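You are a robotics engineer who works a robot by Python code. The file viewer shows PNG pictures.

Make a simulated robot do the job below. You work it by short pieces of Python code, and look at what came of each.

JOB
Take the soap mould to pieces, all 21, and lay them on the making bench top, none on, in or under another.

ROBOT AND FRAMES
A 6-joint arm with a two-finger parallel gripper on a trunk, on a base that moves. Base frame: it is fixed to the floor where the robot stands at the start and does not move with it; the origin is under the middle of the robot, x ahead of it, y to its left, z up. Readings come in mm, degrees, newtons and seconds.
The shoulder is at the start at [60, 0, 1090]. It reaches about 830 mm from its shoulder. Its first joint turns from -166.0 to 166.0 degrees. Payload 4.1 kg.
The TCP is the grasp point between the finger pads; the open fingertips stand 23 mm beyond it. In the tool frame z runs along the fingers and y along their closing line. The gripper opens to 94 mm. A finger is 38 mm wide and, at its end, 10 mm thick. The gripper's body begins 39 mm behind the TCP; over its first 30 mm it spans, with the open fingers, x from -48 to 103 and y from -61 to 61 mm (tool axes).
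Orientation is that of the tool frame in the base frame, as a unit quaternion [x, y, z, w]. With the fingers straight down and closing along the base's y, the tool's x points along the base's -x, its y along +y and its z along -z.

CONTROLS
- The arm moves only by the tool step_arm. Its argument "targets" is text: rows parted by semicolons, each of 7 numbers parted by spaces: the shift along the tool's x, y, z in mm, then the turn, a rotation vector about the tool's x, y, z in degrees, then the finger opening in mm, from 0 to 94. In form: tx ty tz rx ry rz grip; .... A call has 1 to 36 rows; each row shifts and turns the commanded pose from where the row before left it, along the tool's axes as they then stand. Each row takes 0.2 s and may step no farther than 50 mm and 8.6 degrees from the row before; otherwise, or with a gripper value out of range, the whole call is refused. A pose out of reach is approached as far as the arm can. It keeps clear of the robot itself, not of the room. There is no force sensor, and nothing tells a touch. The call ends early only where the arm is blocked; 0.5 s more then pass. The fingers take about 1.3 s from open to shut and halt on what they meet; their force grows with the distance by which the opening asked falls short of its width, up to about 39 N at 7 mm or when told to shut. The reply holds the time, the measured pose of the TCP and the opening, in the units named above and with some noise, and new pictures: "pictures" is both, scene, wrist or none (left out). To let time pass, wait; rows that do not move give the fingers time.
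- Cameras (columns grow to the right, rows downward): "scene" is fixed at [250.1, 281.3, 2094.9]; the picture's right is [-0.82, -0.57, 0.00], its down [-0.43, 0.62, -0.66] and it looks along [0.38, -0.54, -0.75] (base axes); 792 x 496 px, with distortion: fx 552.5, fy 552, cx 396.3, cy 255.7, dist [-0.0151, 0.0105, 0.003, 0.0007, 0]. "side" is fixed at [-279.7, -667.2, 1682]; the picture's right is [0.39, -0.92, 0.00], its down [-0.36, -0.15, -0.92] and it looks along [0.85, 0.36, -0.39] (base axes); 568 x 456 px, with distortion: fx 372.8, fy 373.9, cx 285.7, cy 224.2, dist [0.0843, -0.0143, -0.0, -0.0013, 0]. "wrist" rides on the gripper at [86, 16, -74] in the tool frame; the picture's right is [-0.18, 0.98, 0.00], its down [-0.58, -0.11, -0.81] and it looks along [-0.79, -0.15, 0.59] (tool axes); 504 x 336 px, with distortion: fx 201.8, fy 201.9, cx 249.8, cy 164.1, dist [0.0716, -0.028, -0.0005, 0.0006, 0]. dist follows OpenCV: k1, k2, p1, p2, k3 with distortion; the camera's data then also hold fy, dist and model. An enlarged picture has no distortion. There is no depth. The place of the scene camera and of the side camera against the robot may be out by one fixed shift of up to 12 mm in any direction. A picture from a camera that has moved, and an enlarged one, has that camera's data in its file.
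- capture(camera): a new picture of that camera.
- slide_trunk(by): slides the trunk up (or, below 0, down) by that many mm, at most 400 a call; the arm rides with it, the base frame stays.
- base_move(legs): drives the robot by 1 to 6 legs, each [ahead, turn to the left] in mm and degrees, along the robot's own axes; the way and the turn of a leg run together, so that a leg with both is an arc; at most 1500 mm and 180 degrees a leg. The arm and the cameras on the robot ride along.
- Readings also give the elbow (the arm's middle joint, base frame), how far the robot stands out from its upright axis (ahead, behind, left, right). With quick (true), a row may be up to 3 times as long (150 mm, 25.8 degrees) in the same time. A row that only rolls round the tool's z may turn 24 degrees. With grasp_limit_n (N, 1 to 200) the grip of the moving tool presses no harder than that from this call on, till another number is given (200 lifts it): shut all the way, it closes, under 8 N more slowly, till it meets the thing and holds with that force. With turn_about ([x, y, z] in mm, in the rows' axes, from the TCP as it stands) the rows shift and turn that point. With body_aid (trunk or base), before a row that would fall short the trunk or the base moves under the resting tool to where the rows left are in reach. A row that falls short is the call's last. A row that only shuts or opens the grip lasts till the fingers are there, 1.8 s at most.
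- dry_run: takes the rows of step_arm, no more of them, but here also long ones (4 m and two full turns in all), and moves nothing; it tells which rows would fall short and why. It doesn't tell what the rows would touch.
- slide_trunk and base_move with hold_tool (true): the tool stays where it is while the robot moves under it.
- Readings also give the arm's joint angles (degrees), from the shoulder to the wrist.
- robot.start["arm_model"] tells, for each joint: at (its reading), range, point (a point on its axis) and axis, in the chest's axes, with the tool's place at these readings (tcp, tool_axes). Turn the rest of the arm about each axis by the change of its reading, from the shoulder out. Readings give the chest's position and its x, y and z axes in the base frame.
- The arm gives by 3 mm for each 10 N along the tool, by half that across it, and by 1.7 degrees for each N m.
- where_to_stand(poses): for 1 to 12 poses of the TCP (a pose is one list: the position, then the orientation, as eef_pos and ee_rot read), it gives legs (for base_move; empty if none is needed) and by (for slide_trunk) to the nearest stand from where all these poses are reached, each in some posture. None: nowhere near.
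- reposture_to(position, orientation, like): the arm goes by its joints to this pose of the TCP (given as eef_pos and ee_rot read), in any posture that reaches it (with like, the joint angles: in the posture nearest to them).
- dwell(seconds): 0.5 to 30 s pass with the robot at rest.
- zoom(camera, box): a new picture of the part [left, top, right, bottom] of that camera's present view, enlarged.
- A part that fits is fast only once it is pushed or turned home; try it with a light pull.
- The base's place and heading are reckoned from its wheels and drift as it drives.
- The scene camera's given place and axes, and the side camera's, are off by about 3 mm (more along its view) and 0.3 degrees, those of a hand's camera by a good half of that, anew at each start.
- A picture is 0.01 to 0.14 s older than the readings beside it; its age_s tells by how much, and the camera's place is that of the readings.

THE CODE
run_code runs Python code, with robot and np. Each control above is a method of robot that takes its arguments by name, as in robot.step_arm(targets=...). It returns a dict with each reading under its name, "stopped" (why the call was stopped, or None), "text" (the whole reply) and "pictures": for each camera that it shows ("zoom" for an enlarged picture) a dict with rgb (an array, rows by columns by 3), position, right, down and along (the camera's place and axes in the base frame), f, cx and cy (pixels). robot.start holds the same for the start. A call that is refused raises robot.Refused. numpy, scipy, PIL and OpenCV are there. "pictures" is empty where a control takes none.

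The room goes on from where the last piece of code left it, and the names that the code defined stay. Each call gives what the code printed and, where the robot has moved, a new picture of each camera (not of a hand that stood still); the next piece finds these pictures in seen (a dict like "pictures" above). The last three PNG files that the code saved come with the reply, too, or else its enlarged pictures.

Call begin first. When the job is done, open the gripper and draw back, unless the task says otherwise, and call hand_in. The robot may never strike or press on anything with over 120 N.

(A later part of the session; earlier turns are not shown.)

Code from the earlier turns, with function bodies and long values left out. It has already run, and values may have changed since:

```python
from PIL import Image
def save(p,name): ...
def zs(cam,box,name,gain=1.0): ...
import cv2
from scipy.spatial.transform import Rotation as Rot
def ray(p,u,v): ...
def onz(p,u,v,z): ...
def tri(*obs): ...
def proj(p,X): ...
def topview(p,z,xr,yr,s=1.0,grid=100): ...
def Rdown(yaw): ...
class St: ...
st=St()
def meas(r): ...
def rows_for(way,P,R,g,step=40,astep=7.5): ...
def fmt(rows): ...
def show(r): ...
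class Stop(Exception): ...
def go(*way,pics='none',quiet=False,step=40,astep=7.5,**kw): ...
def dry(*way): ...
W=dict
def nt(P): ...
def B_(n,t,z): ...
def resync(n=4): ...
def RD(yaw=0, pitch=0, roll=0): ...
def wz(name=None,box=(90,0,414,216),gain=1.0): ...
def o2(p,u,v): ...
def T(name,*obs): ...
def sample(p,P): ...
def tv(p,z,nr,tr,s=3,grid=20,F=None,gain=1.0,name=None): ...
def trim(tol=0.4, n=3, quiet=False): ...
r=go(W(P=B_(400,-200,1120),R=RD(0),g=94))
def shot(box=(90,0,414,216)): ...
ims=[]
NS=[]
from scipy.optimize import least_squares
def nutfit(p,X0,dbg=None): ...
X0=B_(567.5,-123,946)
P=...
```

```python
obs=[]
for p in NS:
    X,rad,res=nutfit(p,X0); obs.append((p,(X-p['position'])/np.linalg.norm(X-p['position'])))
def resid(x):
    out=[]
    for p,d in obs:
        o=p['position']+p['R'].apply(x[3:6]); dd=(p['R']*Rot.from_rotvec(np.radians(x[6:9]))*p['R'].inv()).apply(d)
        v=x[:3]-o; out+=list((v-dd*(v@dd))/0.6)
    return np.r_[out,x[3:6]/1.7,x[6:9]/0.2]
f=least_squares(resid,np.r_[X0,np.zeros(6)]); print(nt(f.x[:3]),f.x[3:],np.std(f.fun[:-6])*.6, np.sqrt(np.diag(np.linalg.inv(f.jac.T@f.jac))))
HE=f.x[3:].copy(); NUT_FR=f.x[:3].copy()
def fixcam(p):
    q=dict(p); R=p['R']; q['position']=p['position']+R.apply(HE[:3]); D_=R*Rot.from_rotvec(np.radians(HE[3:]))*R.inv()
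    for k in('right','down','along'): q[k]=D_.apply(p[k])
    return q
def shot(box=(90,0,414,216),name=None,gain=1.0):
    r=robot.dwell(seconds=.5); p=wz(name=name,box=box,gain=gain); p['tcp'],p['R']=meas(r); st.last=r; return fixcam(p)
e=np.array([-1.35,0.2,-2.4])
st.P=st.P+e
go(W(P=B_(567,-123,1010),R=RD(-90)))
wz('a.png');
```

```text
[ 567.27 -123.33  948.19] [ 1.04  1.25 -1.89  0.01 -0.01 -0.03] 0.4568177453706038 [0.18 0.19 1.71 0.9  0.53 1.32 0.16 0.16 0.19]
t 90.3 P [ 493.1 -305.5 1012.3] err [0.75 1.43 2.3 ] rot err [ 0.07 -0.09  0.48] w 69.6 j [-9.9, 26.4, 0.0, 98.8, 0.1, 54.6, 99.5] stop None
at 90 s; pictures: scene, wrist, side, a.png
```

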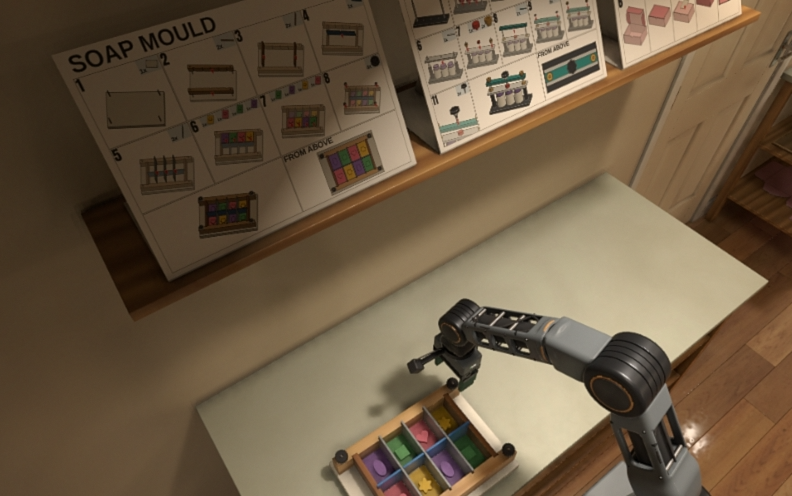

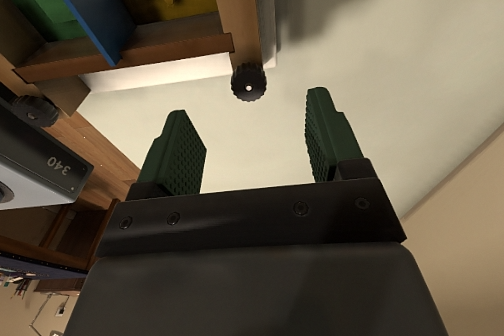

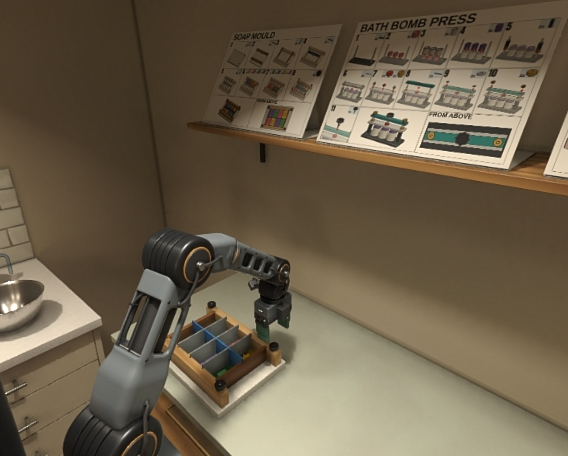

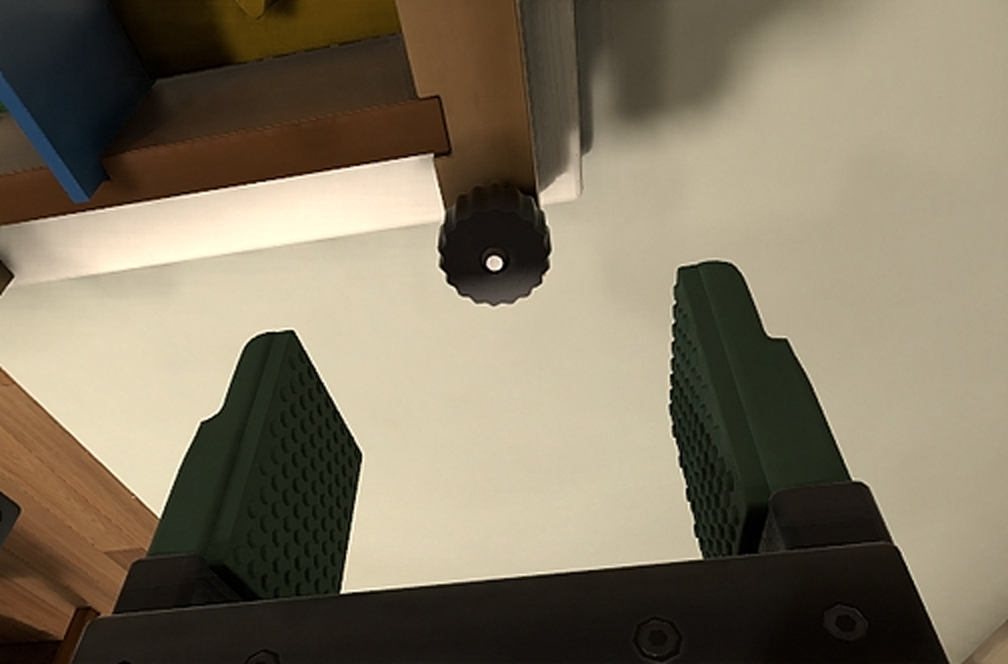

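```python
go(W(P=B_(540,-240,1000),R=RD(-20),g=20),W(P=B_(540,-240,905),step=20))
for z in [900,897,894,892,890,889,888,887,886,885,884,883]:
    r=go(W(P=B_(540,-240,z)),quiet=True); P,R=meas(r); print(z,P-st.P,r['joint angles'],r['chest position'])
    if P[2]-z>5.5: break
go(W(P=B_(540,-240,920)),step=10)
```

```text
t 93.8 P [ 430.2 -408.2  906.1] err [ 2.71 -0.22  1.1 ] rot err [0.04 0.11 0.18] w 20.1 j [4.8, 33.8, 0.0, 109.0, 0.0, 37.2, 15.1] stop None
900 [1.81 0.38 0.8 ] [4.8, 34.5, 0.0, 108.9, 0.0, 36.6, 15.0] [-25.3, -207.9, 1089.3]
897 [1.71 0.78 1.  ] [4.9, 34.8, 0.0, 109.0, 0.0, 36.1, 14.9] [-25.2, -208.0, 1089.3]
894 [ 1.31 -0.82  0.8 ] [4.9, 35.3, 0.0, 109.0, 0.0, 35.6, 15.0] [-25.2, -207.9, 1089.3]
892 [2.41 0.58 0.7 ] [4.7, 35.5, 0.0, 109.1, 0.0, 35.4, 15.1] [-25.1, -207.8, 1089.3]
890 [0.61 0.68 0.  ] [4.9, 35.8, 0.0, 109.0, 0.1, 35.2, 15.0] [-25.2, -208.0, 1089.3]
889 [ 1.11 -0.52  1.  ] [4.9, 35.9, 0.0, 109.0, 0.0, 35.1, 15.0] [-25.2, -207.9, 1089.3]
888 [ 1.31 -0.12 -0.7 ] [4.8, 36.1, 0.0, 109.0, 0.0, 34.9, 15.0] [-25.2, -207.9, 1089.3]
887 [ 2.51 -1.92  0.5 ] [4.9, 36.3, 0.0, 108.7, 0.1, 34.9, 14.9] [-25.1, -208.0, 1089.3]
886 [ 1.51 -0.12 -0.3 ] [4.8, 36.4, 0.0, 108.9, 0.0, 34.6, 15.0] [-25.2, -207.9, 1089.3]
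885 [ 2.71 -0.82  0.7 ] [4.8, 36.6, 0.0, 108.7, 0.0, 34.7, 15.0] [-25.2, -207.9, 1089.3]
884 [1.91 0.08 1.9 ] [4.8, 36.7, 0.0, 108.8, 0.0, 34.5, 15.0] [-25.2, -207.9, 1089.3]
883 [ 0.71 -0.42  0.8 ] [5.0, 36.9, 0.0, 108.7, 0.1, 34.4, 14.8] [-25.2, -208.0, 1089.3]
t 101.3 P [ 428.7 -409.3  919.9] err [ 1.21 -1.32 -0.1 ] rot err [0.   0.   0.18] w 20.1 j [4.9, 31.7, 0.0, 109.2, 0.0, 39.0, 15.0] stop None
at 101 s; pictures: scene, wrist, side
```

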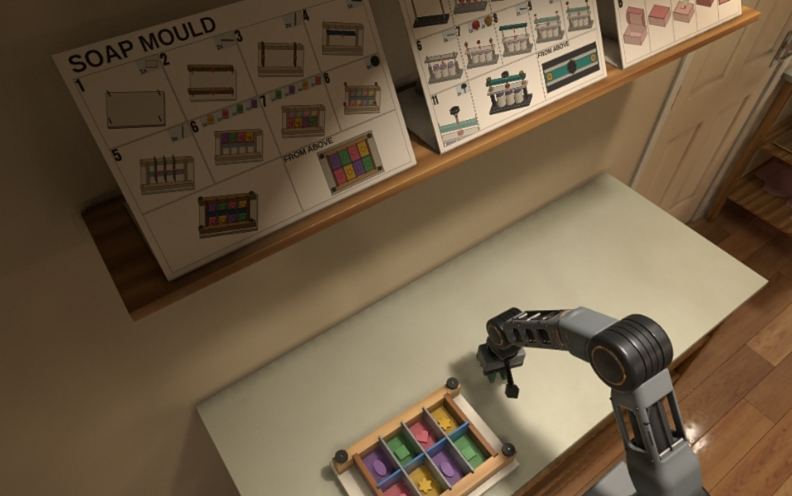

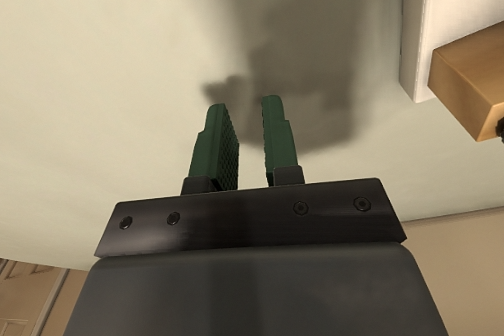

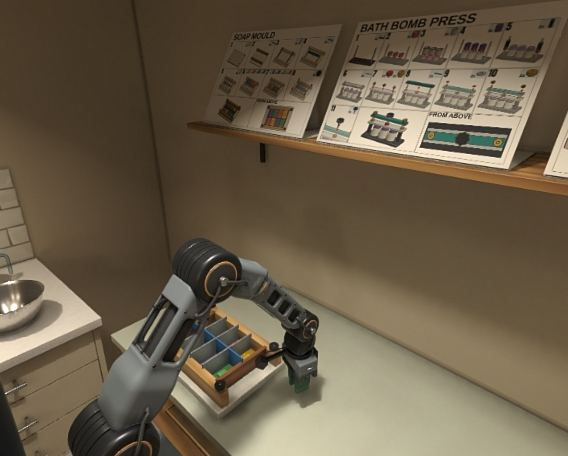

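```python
go(W(P=B_(540,-240,890)),step=10)
for z in [886,884,883,882,881,880,879,878,877]:
    r=go(W(P=B_(540,-240,z)),quiet=True); P,R=meas(r); print(z,P-st.P,r['joint angles'],r['chest position'])
    if P[2]-z>5.0: break
wz('a.png')
go(W(P=B_(540,-240,920)),step=10)
```

```text
t 102.3 P [ 429.  -407.6  891. ] err [1.51 0.38 1.  ] rot err [0.04 0.11 0.18] w 20.1 j [4.8, 35.7, 0.0, 109.1, 0.0, 35.2, 15.0] stop None
886 [ 1.11 -0.72 -0.2 ] [5.0, 36.2, 0.0, 109.2, 0.1, 34.6, 14.9] [-25.1, -208.0, 1089.3]
884 [ 0.51 -0.02  2.  ] [4.9, 36.4, 0.0, 109.1, 0.0, 34.4, 14.9] [-25.3, -207.9, 1089.3]
883 [ 0.01 -1.12  0.4 ] [4.9, 36.6, 0.0, 109.1, 0.0, 34.2, 14.9] [-25.2, -207.9, 1089.3]
882 [0.21 0.78 0.2 ] [4.9, 36.7, 0.0, 109.1, 0.0, 34.2, 14.9] [-25.3, -207.9, 1089.3]
881 [0.31 0.78 1.2 ] [4.9, 36.8, 0.0, 109.0, 0.0, 34.2, 15.0] [-25.4, -207.8, 1089.4]
880 [0.31 0.78 2.2 ] [4.9, 36.8, 0.0, 109.0, 0.0, 34.2, 15.0] [-25.7, -207.9, 1089.4]
879 [0.41 0.88 3.2 ] [4.8, 36.9, 0.0, 108.9, 0.0, 34.3, 15.0] [-25.5, -206.6, 1089.7]
878 [0.41 0.88 4.2 ] [4.9, 37.0, 0.0, 108.8, 0.0, 34.3, 15.0] [-25.8, -206.3, 1089.8]
877 [0.41 0.88 5.2 ] [4.9, 37.0, 0.0, 108.8, 0.0, 34.3, 15.0] [-25.9, -206.3, 1089.7]
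t 107.4 P [ 427.7 -408.4  920.5] err [ 0.21 -0.42  0.5 ] rot err [-0.04 -0.11  0.18] w 20.4 j [5.0, 31.8, 0.0, 109.0, 0.1, 39.1, 14.8] stop None
at 107 s; pictures: scene, wrist, side, a.png
```

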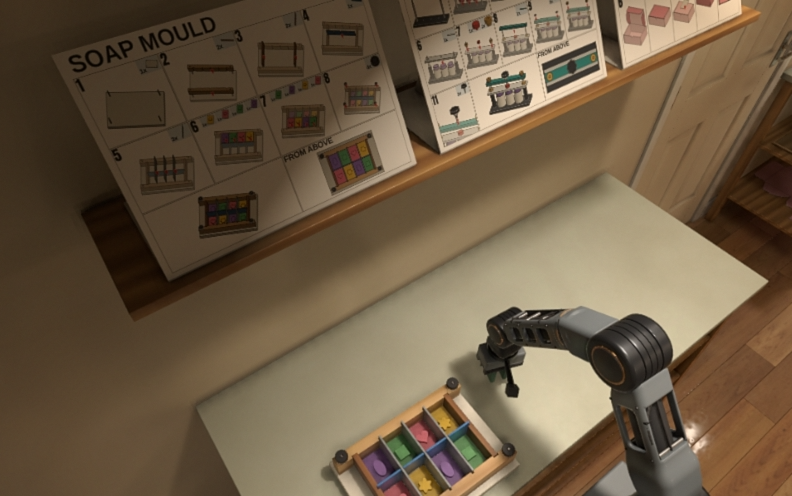

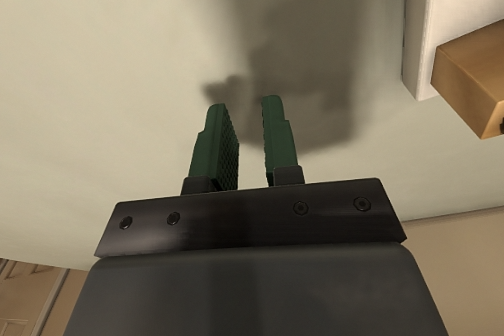

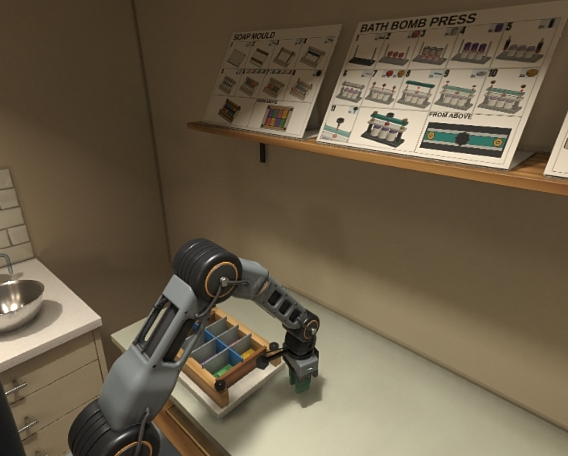

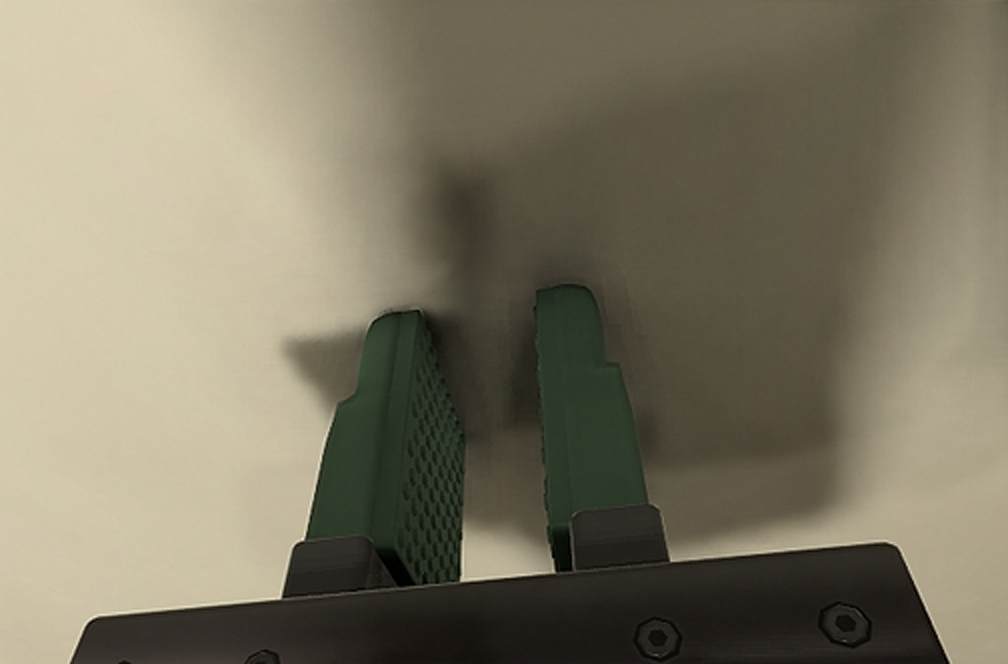

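```python
ZB=860.
go(W(P=B_(540,-240,1000),R=RD(-20),g=2),W(P=B_(569,-68,1000),R=RD(-90)),W(P=B_(569,-68,965),step=12))
for z in [960,958,956,955,954,953,952,951,950,949,948,947]:
    r=go(W(P=B_(569,-68,z)),quiet=True); P,R=meas(r); print(z,P-st.P,r['joint angles'],r['chest position'])
    if P[2]-z>3.5: break
wz('a.png')
go(W(P=B_(569,-68,1000)),step=15)
```

```text
t 110.8 P [ 512.2 -254.5  965.7] err [-0.57  1.33  0.7 ] rot err [-0.22 -0.29  0.32] w 2.8 j [-16.4, 32.9, 0.0, 97.4, -0.4, 49.5, 106.4] stop None
960 [-0.97  0.33 -0.3 ] [-16.4, 33.4, 0.0, 97.5, -0.4, 48.9, 106.4] [-25.4, -206.0, 1089.7]
958 [-0.77 -0.07 -0.8 ] [-16.4, 33.6, 0.0, 97.5, -0.4, 48.7, 106.4] [-25.4, -206.0, 1089.7]
956 [-0.27  2.03 -0.2 ] [-16.4, 33.9, 0.0, 97.6, -0.4, 48.3, 106.4] [-25.4, -206.0, 1089.7]
955 [-0.37  2.13  0.8 ] [-16.4, 33.9, 0.0, 97.6, -0.4, 48.3, 106.4] [-25.4, -206.0, 1089.7]
954 [0.23 0.33 0.4 ] [-16.4, 34.0, 0.0, 97.6, -0.4, 48.2, 106.4] [-25.4, -206.0, 1089.7]
953 [-0.17  0.83  0.9 ] [-16.5, 34.0, 0.0, 97.7, -0.4, 48.0, 106.5] [-25.5, -206.0, 1089.8]
952 [-0.17  0.83  1.9 ] [-16.5, 34.0, 0.0, 97.7, -0.4, 48.0, 106.5] [-25.5, -206.1, 1089.8]
951 [-0.17  0.83  2.9 ] [-16.5, 34.1, 0.0, 97.7, -0.3, 48.0, 106.4] [-25.7, -206.0, 1089.8]
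950 [0.03 0.93 4.4 ] [-16.4, 34.2, 0.0, 97.6, -0.2, 48.1, 106.3] [-25.9, -205.9, 1089.8]
t 115.8 P [ 512.4 -254.5 1000. ] err [-0.37  1.33  0.  ] rot err [-0.15 -0.39  0.32] w 2.8 j [-16.5, 29.5, 0.0, 96.0, -0.2, 54.3, 106.4] stop None
at 116 s; pictures: scene, wrist, side, a.png
```

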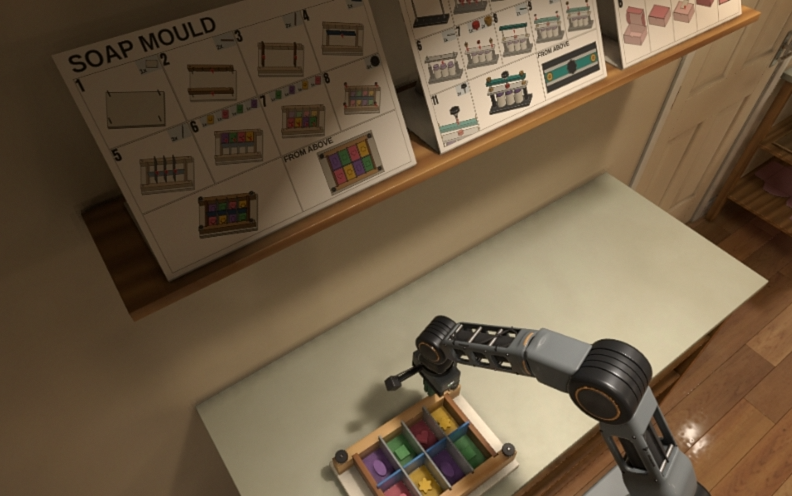

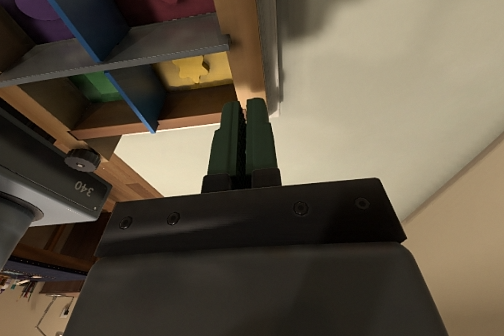

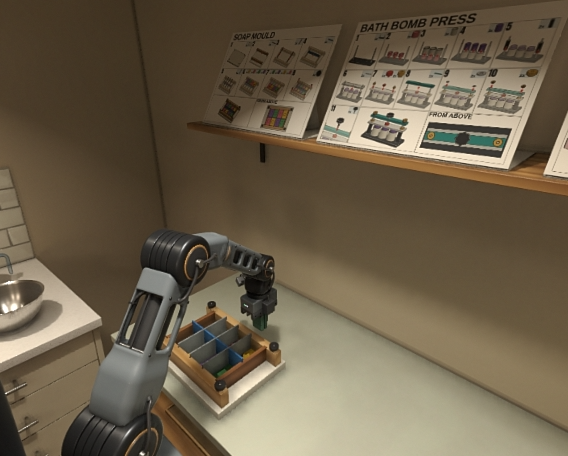

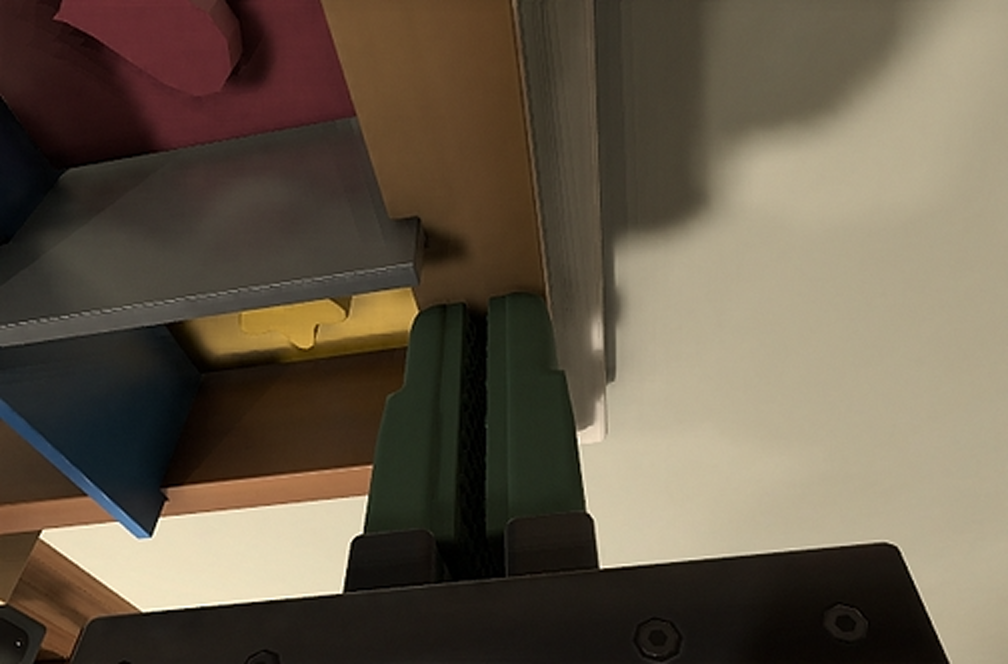

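```python
f=least_squares(lambda x:np.r_[resid(x),(x[2]-945.3)/.3],np.r_[X0,np.zeros(6)]); print(nt(f.x[:3]),f.x[3:],np.std(f.fun[:-7])*.6)
HE=f.x[3:].copy(); NUT_FR=f.x[:3].copy()
def Z(P,z): return np.array([P[0],P[1],z],float)
go(W(P=Z(NUT_FR,990),R=RD(-140),g=44))
go(W(P=Z(NUT_FR,957)),step=10)
p=shot(); X,rad,res=nutfit(p,NUT_FR); print('nut in tool',p['R'].inv().apply(X-p['tcp']),nt(X),rad,res)
r=go(W(g=0),grasp_limit_n=25)
wz('a.png',box=(170,40,330,150),gain=1.5)
for z in (959,961,963):
    r=go(W(P=Z(NUT_FR,z)))
wz('b.png',box=(170,40,330,150),gain=1.5);
```

```text
[ 567.25 -123.35  945.39] [ 1.87  1.4  -0.32  0.01 -0.04 -0.03] 0.4848346234770935
t 117.6 P [ 494.  -307.2  990.5] err [1.53 0.14 0.5 ] rot err [ 0.02 -0.11  0.32] w 43.7 j [-9.8, 28.4, 0.0, 99.7, 0.0, 51.7, 149.6] stop None
t 118.8 P [ 494.6 -306.8  957.3] err [2.13 0.54 0.3 ] rot err [-0.09 -0.13  0.43] w 43.7 j [-9.8, 31.9, 0.0, 100.7, -0.1, 47.3, 149.4] stop None
nut in tool [-1.8  -0.7  12.21] [ 566.96 -122.66  945.39] 13.428159018825102 0.2760993960735556
t 120.5 P [ 494.4 -306.4  957.5] err [1.93 0.94 0.5 ] rot err [-0.07 -0.25  0.43] w 26.8 j [-9.9, 31.9, 0.0, 100.7, 0.0, 47.3, 149.5] stop None
t 120.9 P [ 494.4 -306.4  957.5] err [ 1.93  0.94 -1.5 ] rot err [ 0.04 -0.23  0.43] w 26.7 j [-9.8, 31.8, 0.0, 100.8, 0.0, 47.3, 149.4] stop None
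t 121.3 P [ 494.4 -306.4  957.5] err [ 1.93  0.94 -3.5 ] rot err [-0.07 -0.25  0.43] w 26.7 j [-9.8, 31.7, 0.0, 100.9, 0.0, 47.3, 149.3] stop None
t 121.8 P [ 490.8 -308.1  957.1] err [-1.67 -0.76 -5.9 ] rot err [-0.11 -0.02  0.43] w 26.7 j [-9.8, 31.5, 0.0, 101.2, -0.1, 47.2, 149.5] stop None
at 122 s; pictures: scene, wrist, side, a.png, b.png
```

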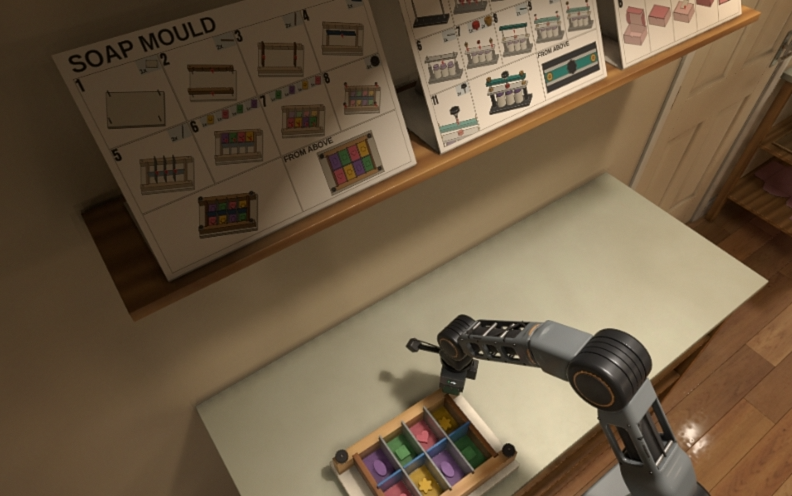

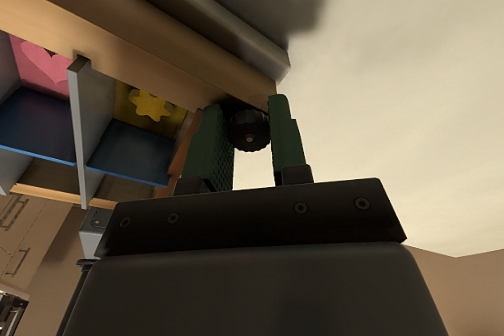

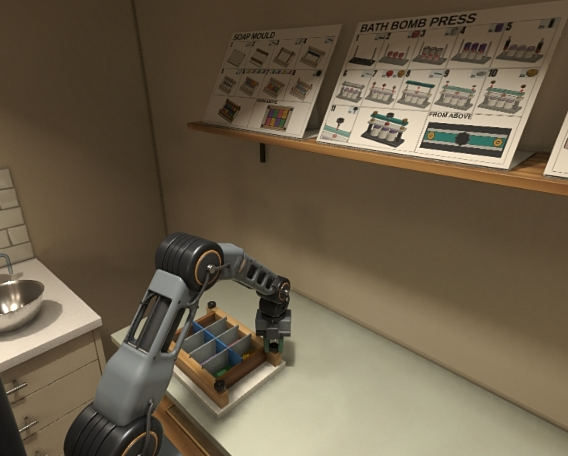

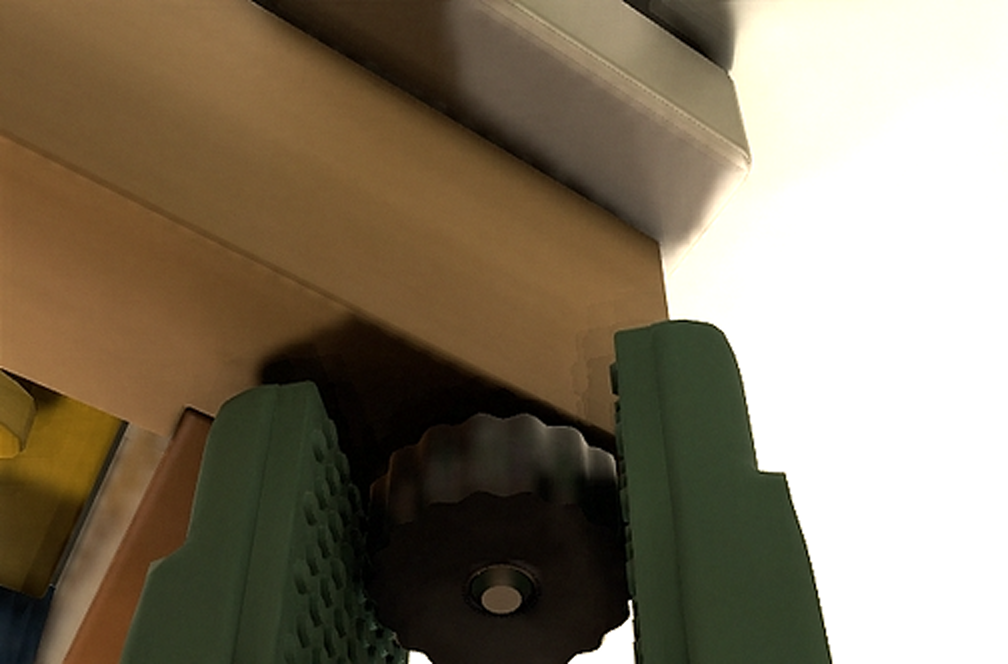

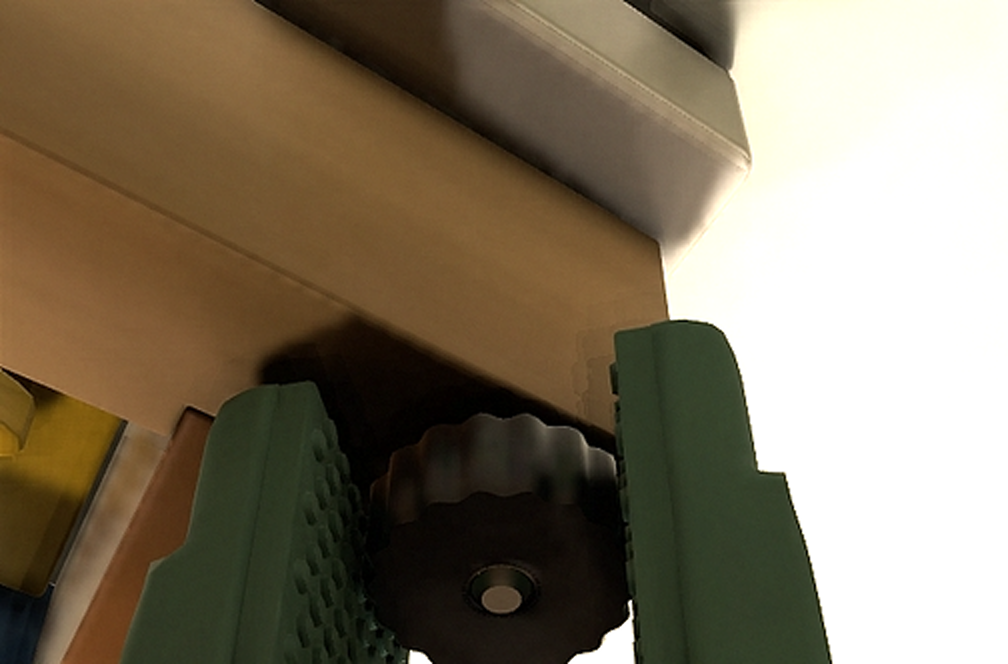

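```python
go(W(P=Z(NUT_FR,957.5)))
go(W(g=40))
def nut_in_tool(zt,name=None):
    p=shot(name=name); Xg=Z(p['tcp'],zt); X,rad,res=nutfit(p,Xg); v=p['R'].inv().apply(X-p['tcp']); print('  nut in tool',v,'nt',nt(X),'r %.2f res %.2f'%(rad,res)); return v,p
# use the commanded height, which is less noisy than one reading
def nut_in_tool(zt,name=None):
    p=shot(name=name); Xg=p['tcp']+np.array([0,0,zt-st.P[2]]); X,rad,res=nutfit(p,Xg); v=p['R'].inv().apply(X-p['tcp']); print('  nut in tool',v,'nt',nt(X),'r %.2f res %.2f'%(rad,res)); return v,p
v,p=nut_in_tool(945.0)
go(W(P=st.P+st.R.apply([v[0],v[1],0])))
v,p=nut_in_tool(945.0)
r=go(W(g=0),grasp_limit_n=25)
for k in range(3):
    r=go(W(roll=-30,P=st.P+[0,0,.2]),astep=10)
wz('b.png',box=(170,50,330,160),gain=1.5);
```

```text
t 122.3 P [ 491.2 -308.1  957. ] err [-1.27 -0.76 -0.5 ] rot err [-0.11 -0.02  0.57] w 26.7 j [-9.8, 31.8, 0.0, 100.9, -0.1, 47.2, 149.4] stop None
t 123.0 P [ 492.6 -306.6  957. ] err [ 0.13  0.74 -0.5 ] rot err [-0.09 -0.13  0.57] w 39.9 j [-9.8, 31.7, 0.0, 100.9, -0.1, 47.2, 149.4] stop None
  nut in tool [-2.92  2.27 12.51] nt [ 566.1  -126.35  944.2 ] r 13.59 res 0.30
t 124.0 P [ 490.1 -309.7  956.3] err [-0.41  0.78 -1.2 ] rot err [-0.09 -0.13  0.57] w 39.9 j [-9.5, 31.6, 0.0, 101.3, -0.1, 47.0, 149.1] stop None
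  nut in tool [ 2.1  -1.95 12.5 ] nt [ 566.18 -123.31  943.8 ] r 13.54 res 0.29
t 125.8 P [ 491.2 -308.4  957.3] err [ 0.69  2.08 -0.2 ] rot err [0.   0.   0.68] w 26.8 j [-9.5, 31.5, 0.0, 101.4, 0.0, 47.1, 149.0] stop None
t 127.0 P [ 491.5 -308.8  957.4] err [ 0.99  1.68 -0.3 ] rot err [-0.26  0.01  0.11] w 26.8 j [-9.6, 31.4, 0.0, 101.4, -0.1, 47.1, 119.5] stop None
t 127.9 P [ 489.9 -308.5  958.3] err [-0.61  1.98  0.4 ] rot err [-0.18 -0.15  0.29] w 26.8 j [-9.5, 31.5, 0.0, 101.3, 0.0, 46.9, 89.4] stop None
t 128.9 P [ 490.4 -308.5  958.4] err [-0.11  1.98  0.3 ] rot err [ 0.06 -0.32  0.22] w 26.8 j [-9.5, 31.5, 0.0, 101.3, 0.2, 46.9, 59.3] stop None
at 129 s; pictures: scene, wrist, side, b.png
```

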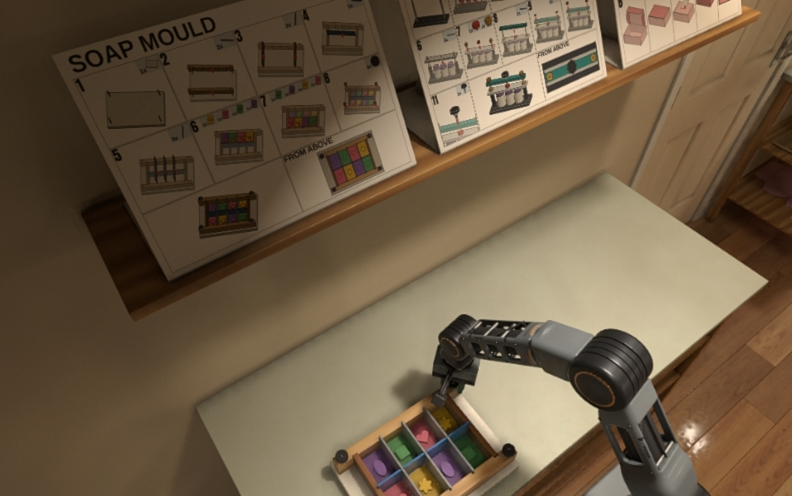

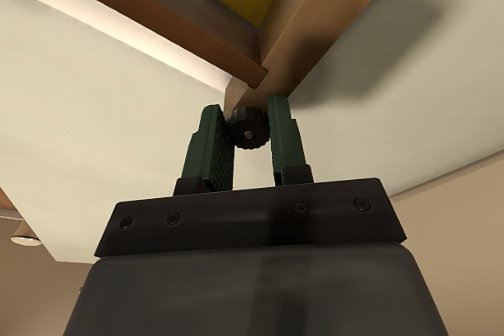

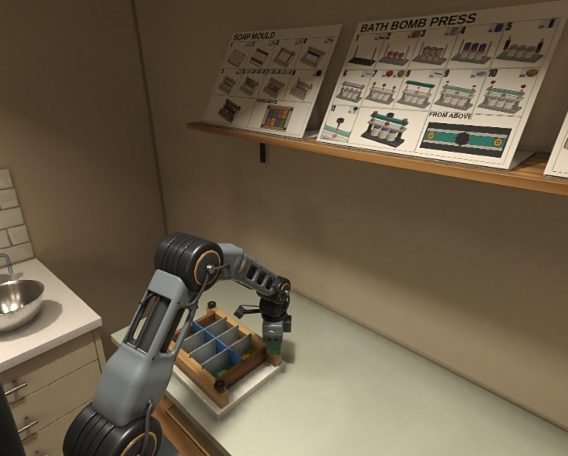

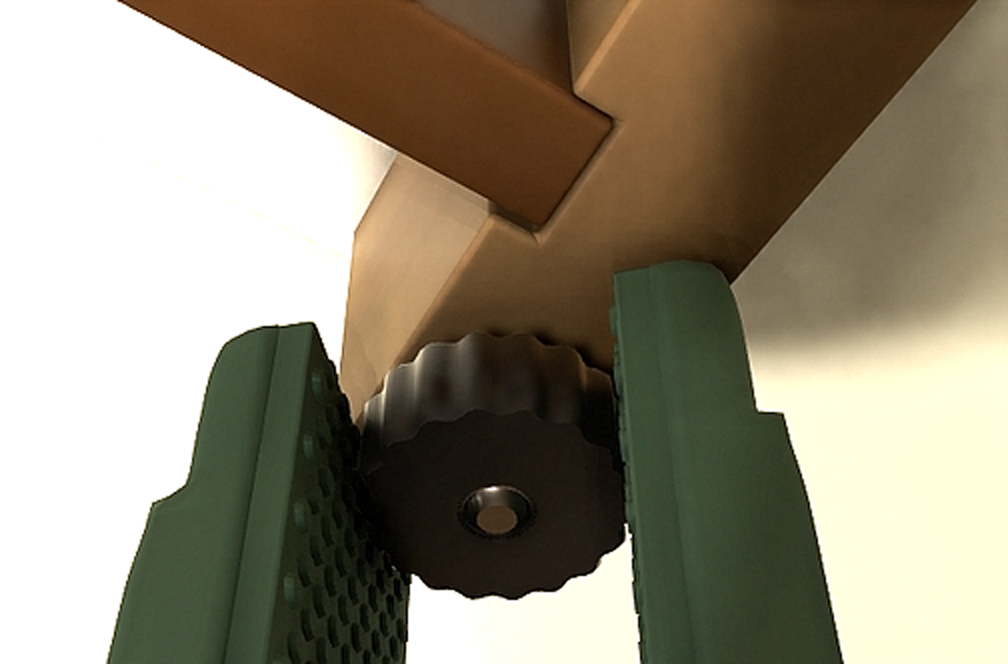

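```python
cp=np.array([p['R'].inv().apply(p['position']-p['tcp']) for p in NS]); print(cp)
ca=np.array([[p['R'].inv().apply(p[k]) for k in('right','down','along')] for p in NS]); 
with np.printoptions(precision=4): print(ca.mean(0),ca.std(0))
for k in range(3):
    r=go(W(roll=-70,P=st.P+[0,0,.5]),astep=10)
wz('b.png',box=(170,50,330,160),gain=1.5);
```

```text
[[ 86.88  15.66 -75.14]
 [ 86.83  15.97 -75.17]
 [ 85.53  15.21 -75.77]
 [ 86.42  15.01 -75.52]
 [ 86.13  14.35 -75.42]
 [ 86.19  16.12 -76.11]
 [ 85.2   16.06 -75.86]
 [ 85.91  15.53 -74.73]
 [ 87.06  15.63 -75.2 ]
 [ 86.38  15.09 -74.17]
 [ 86.42  16.68 -74.96]
 [ 87.1   15.84 -74.36]
 [ 85.37  15.26 -74.7 ]]
[[-0.1842  0.9829 -0.    ]
 [-0.5816 -0.109  -0.8061]
 [-0.7923 -0.1485  0.5917]] [[0.001  0.0002 0.0018]
 [0.0011 0.0015 0.0008]
 [0.0009 0.0014 0.0012]]
t 130.6 P [ 491.8 -307.5  958.1] err [ 1.29  2.98 -0.5 ] rot err [ 0.23 -0.34  0.27] w 26.8 j [-9.5, 31.4, 0.0, 101.3, 0.4, 46.9, -11.0] stop None
t 132.3 P [ 492.6 -307.3  958.2] err [ 2.09  3.18 -0.9 ] rot err [ 0.48 -0.08  0.16] w 26.8 j [-9.6, 31.4, 0.0, 101.3, 0.6, 47.2, -81.0] stop None
t 134.0 P [ 491.3 -307.1  957.9] err [ 0.79  3.38 -1.7 ] rot err [0.19 0.18 0.29] w 26.8 j [-9.6, 31.3, 0.0, 101.4, 0.3, 47.4, -150.8] stop None
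at 134 s; pictures: scene, wrist, side, b.png
```

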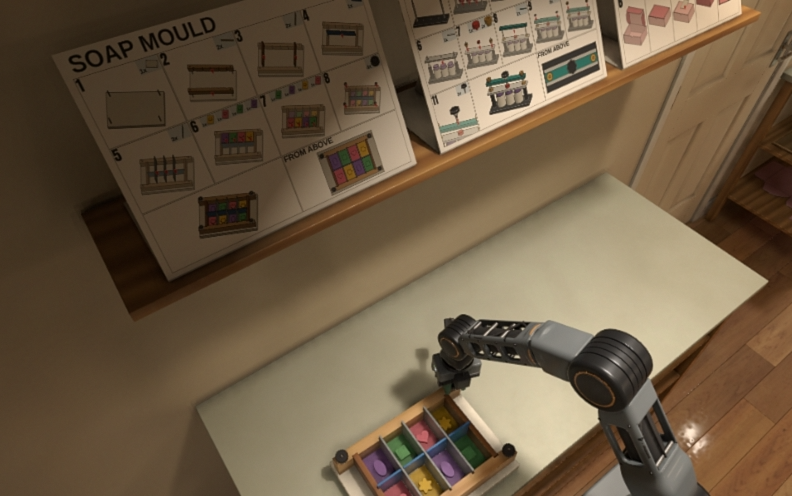

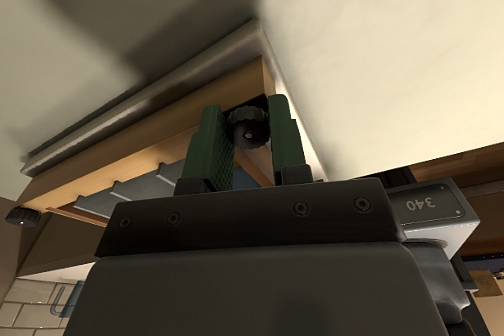

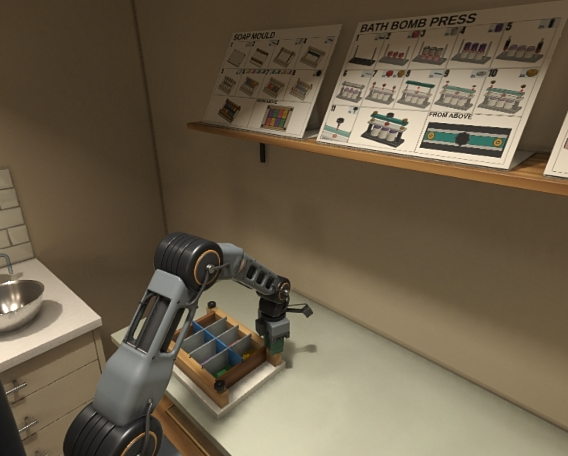

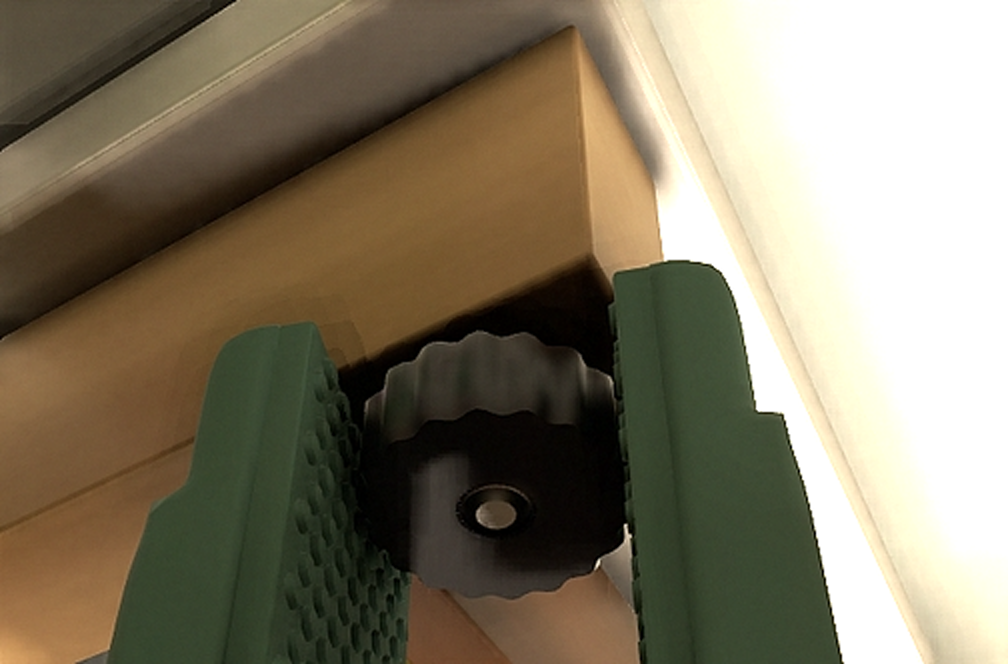

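```python
CAMP=cp.mean(0)+HE[:3]; CAMA=Rot.from_rotvec(np.radians(HE[3:])).apply(ca.mean(0)); CAMA/=np.linalg.norm(CAMA,axis=1)[:,None]
def relcam(p,P=None,R=None):
    P=st.P if P is None else P; R=st.R if R is None else R
    q=dict(p); q['position']=P+R.apply(CAMP); q['right'],q['down'],q['along']=R.apply(CAMA); q['tcp']=P.copy(); q['R']=R; return q
NB=(205,85,295,145)
def nutpic():
    p=robot.zoom(camera='wrist',box=list(NB))['pictures']['zoom']
    return (255*(p['rgb']/255.)**0.6).astype(np.uint8)
i0=nutpic()
z0=st.P[2]
for dz in (2,4): go(W(P=Z(st.P,z0+dz)))
i1=nutpic()
go(W(P=Z(st.P,z0-1)))
Image.fromarray(np.hstack([i0,i1])).save('a.png')
```

```text
t 134.4 P [ 491.3 -307.1  958. ] err [ 0.79  3.38 -3.6 ] rot err [0.19 0.18 0.33] w 26.8 j [-9.6, 31.3, 0.0, 101.4, 0.3, 47.4, -150.9] stop None
t 134.8 P [ 491.3 -307.1  958. ] err [ 0.79  3.38 -5.6 ] rot err [0.22 0.28 0.33] w 26.8 j [-9.5, 31.2, 0.0, 101.5, 0.4, 47.4, -151.1] stop None
t 135.3 P [ 490.9 -307.4  958. ] err [ 0.39  3.08 -0.6 ] rot err [0.22 0.28 0.33] w 26.8 j [-9.6, 31.3, 0.0, 101.4, 0.3, 47.4, -151.0] stop None
at 135 s; pictures: scene, wrist, side, a.png
```

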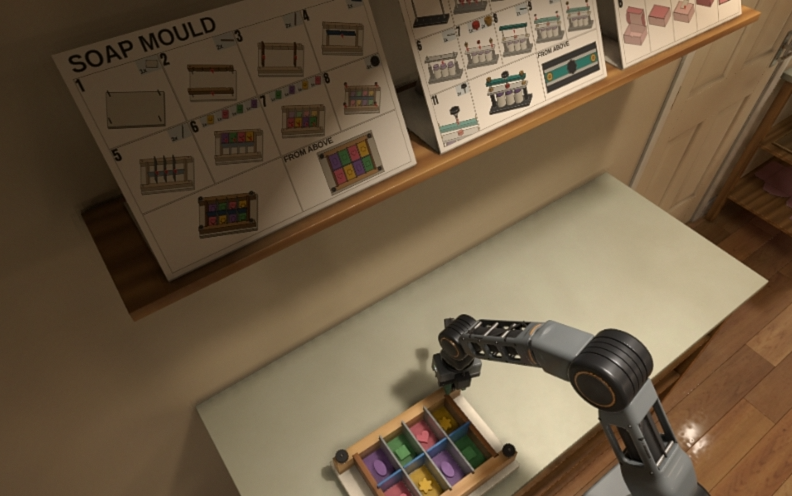

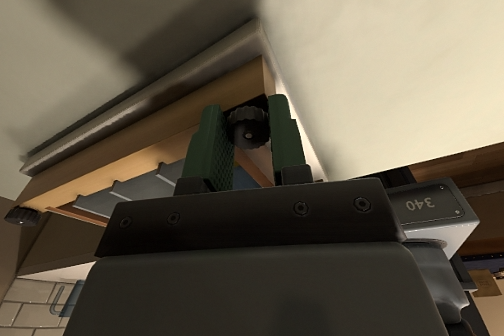

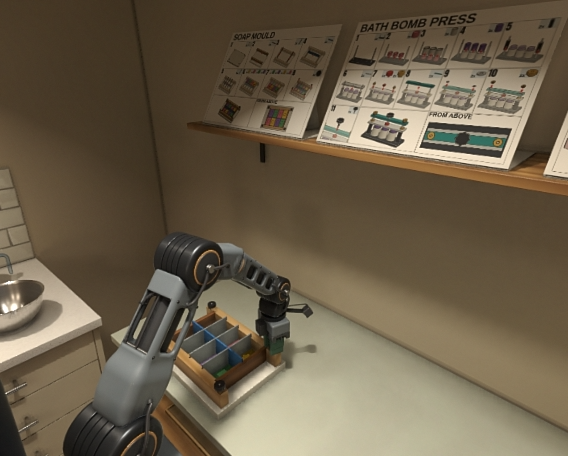

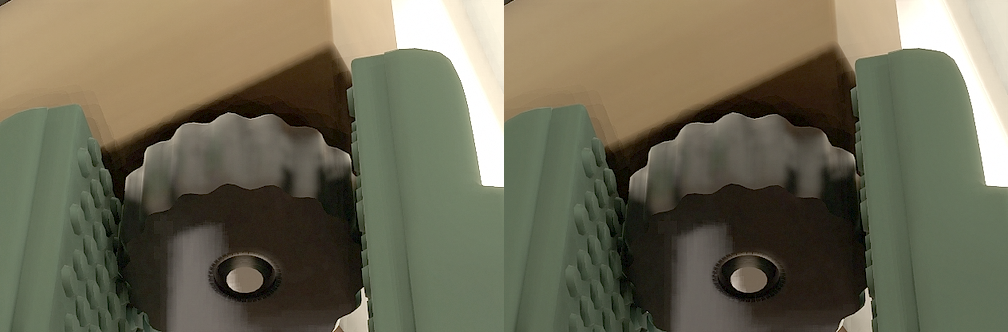

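```python
def j6(): return st.last['joint angles'][6]
def stroke(C,z,rise=0.8,span=320,pull=4.0,lim=25):
    # starts with the hand anywhere round the nut; ends gripping it
    go(W(g=38),quiet=True)
    go(W(P=Z(C,z)),W(roll=160-j6(),astep=24),quiet=True)
    r0=go(W(g=0),grasp_limit_n=lim,quiet=True); ia=nutpic()
    r1=go(W(P=Z(C,z+rise)),W(roll=-span,astep=21),quiet=True); ib=nutpic()
    r2=go(W(P=Z(C,z+rise+pull)),W(n=1),quiet=True)
    print('t %.0f z %.1f  grip %.1f/%.1f  P0'%(r2['time'],z,r0['width'],r2['width']),np.array(r0['eef_pos'])-Z(C,0),'P1',np.array(r1['eef_pos'])-Z(C,0),'pulled',r2['eef_pos'][2],'aim',st.P[2])
    free=r2['eef_pos'][2]>st.P[2]-1.6
    if not free: go(W(P=Z(C,z+rise)),quiet=True)
    return free,ia,ib
C=np.array([491.6,-307.5,0]); ims=[]; z=958.3
for k in range(3):
    free,ia,ib=stroke(C,z); ims.append(np.hstack([ia,ib])); z+=0.9
    if free: print('free'); break
Image.fromarray(np.vstack(ims)).save('a.png')
```

```text
t 145 z 958.3  grip 27.3/27.2  P0 [  1.7   0.1 959.1] P1 [  0.   -1.2 960.8] pulled 960.9 aim 963.0999999999999
t 155 z 959.2  grip 27.0/27.0  P0 [  0.2  -0.5 960.1] P1 [  1.   -0.8 961.7] pulled 961.8 aim 963.9999999999999
t 165 z 960.1  grip 27.1/27.1  P0 [  0.6  -1.  961.9] P1 [  0.5  -1.4 962.4] pulled 962.4 aim 964.8999999999999
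at 166 s; pictures: scene, wrist, side, a.png
```

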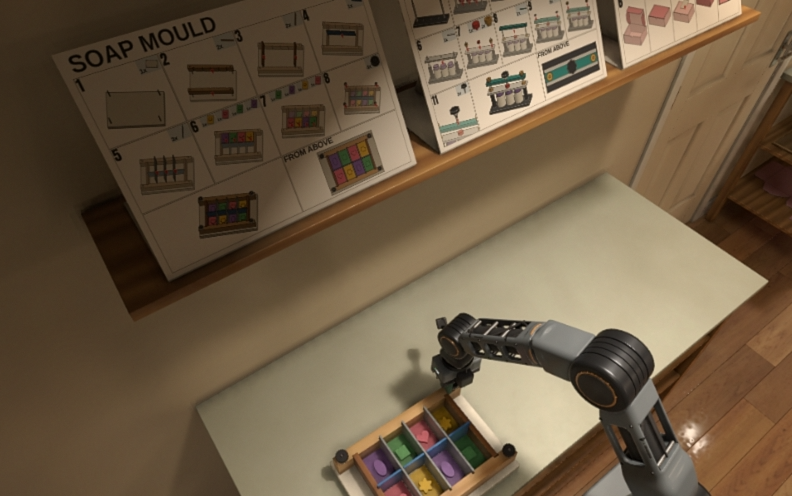

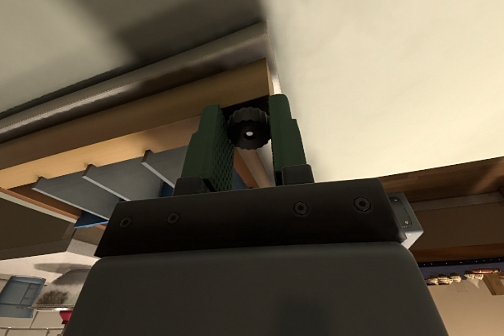

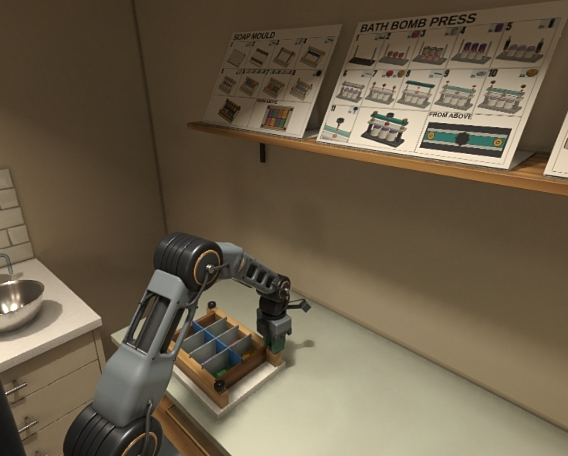

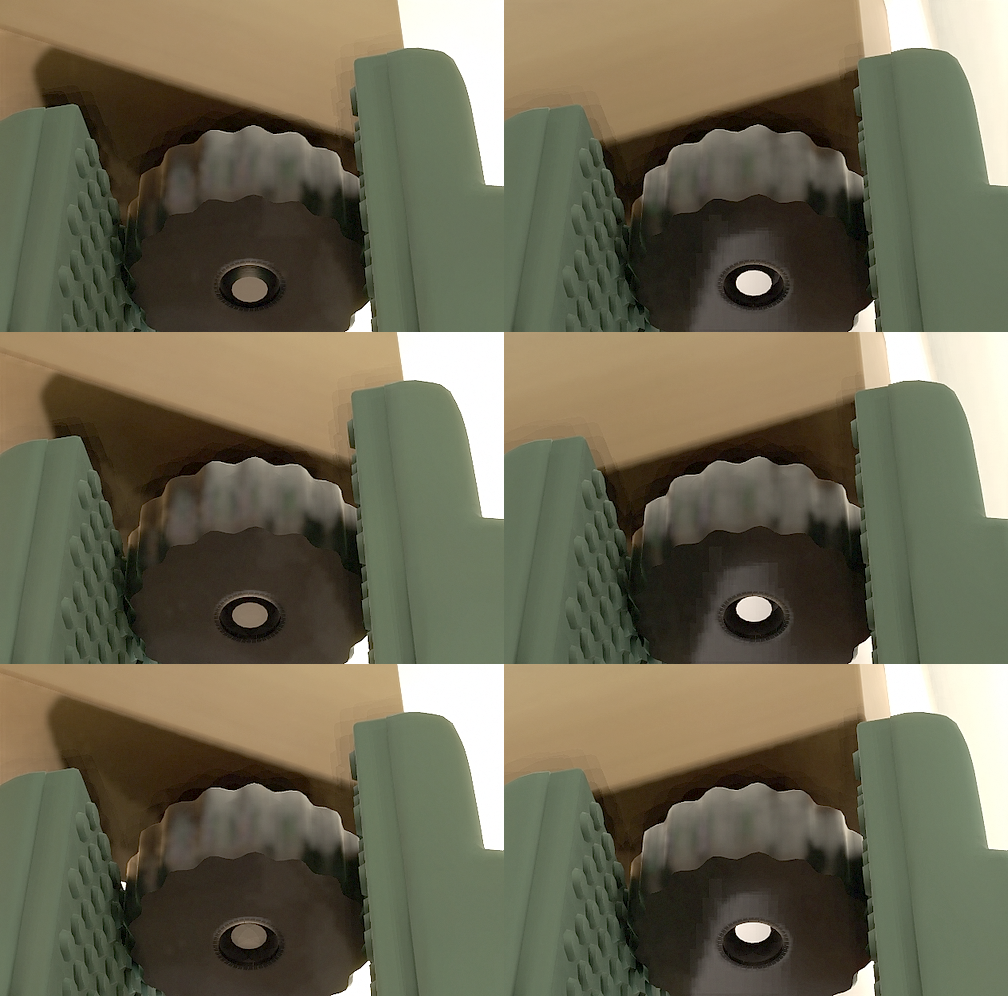

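```python
def stroke(C,z,rise=0.9,span=325,pull=4.5,lim=25,verbose=True):
    go(W(g=38),quiet=True)
    go(W(P=Z(C,z)),W(roll=163-j6(),astep=23.9),quiet=True)
    r0=go(W(g=0),grasp_limit_n=lim,quiet=True)
    r1=go(W(P=Z(C,z+rise)),W(roll=-span,astep=21),quiet=True); ib=nutpic()
    r2=go(W(P=Z(C,z+rise+pull)),W(n=1),quiet=True)
    up=r2['eef_pos'][2]-r1['eef_pos'][2]; free=False
    if up>1.8:
        r3=go(W(P=Z(C,z+rise+pull+2.5)),W(n=1),quiet=True); up=r3['eef_pos'][2]-r1['eef_pos'][2]
        free=up>4.2
    if verbose: print('t %.0f z %.1f  grip %.1f/%.1f  P0'%(r2['time'],z,r0['width'],r2['width']),np.array(r0['eef_pos'])-Z(C,z),'P1',np.array(r1['eef_pos'])-Z(C,z),'up %.1f'%up)
    if not free: go(W(P=Z(C,z+rise)),quiet=True)
    return free,ib
def sheet(ims,cols=3,name='a.png',s=0.75):
    ims=list(ims)
    while len(ims)%cols: ims.append(ims[0]*0)
    im=np.vstack([np.hstack(ims[i:i+cols]) for i in range(0,len(ims),cols)])
    Image.fromarray(cv2.resize(im,None,fx=s,fy=s,interpolation=cv2.INTER_AREA)).save(name)
ims=[]; z=960.8
for k in range(6):
    free,ib=stroke(C,z); ims.append(ib); z+=0.92
    if free: print('free'); break
sheet(ims)
```

```text
t 176 z 960.8  grip 27.4/27.4  P0 [0.7 0.7 2.6] P1 [ 0.9 -0.7  3.9] up 5.7
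free
at 176 s; pictures: scene, wrist, side, a.png
```

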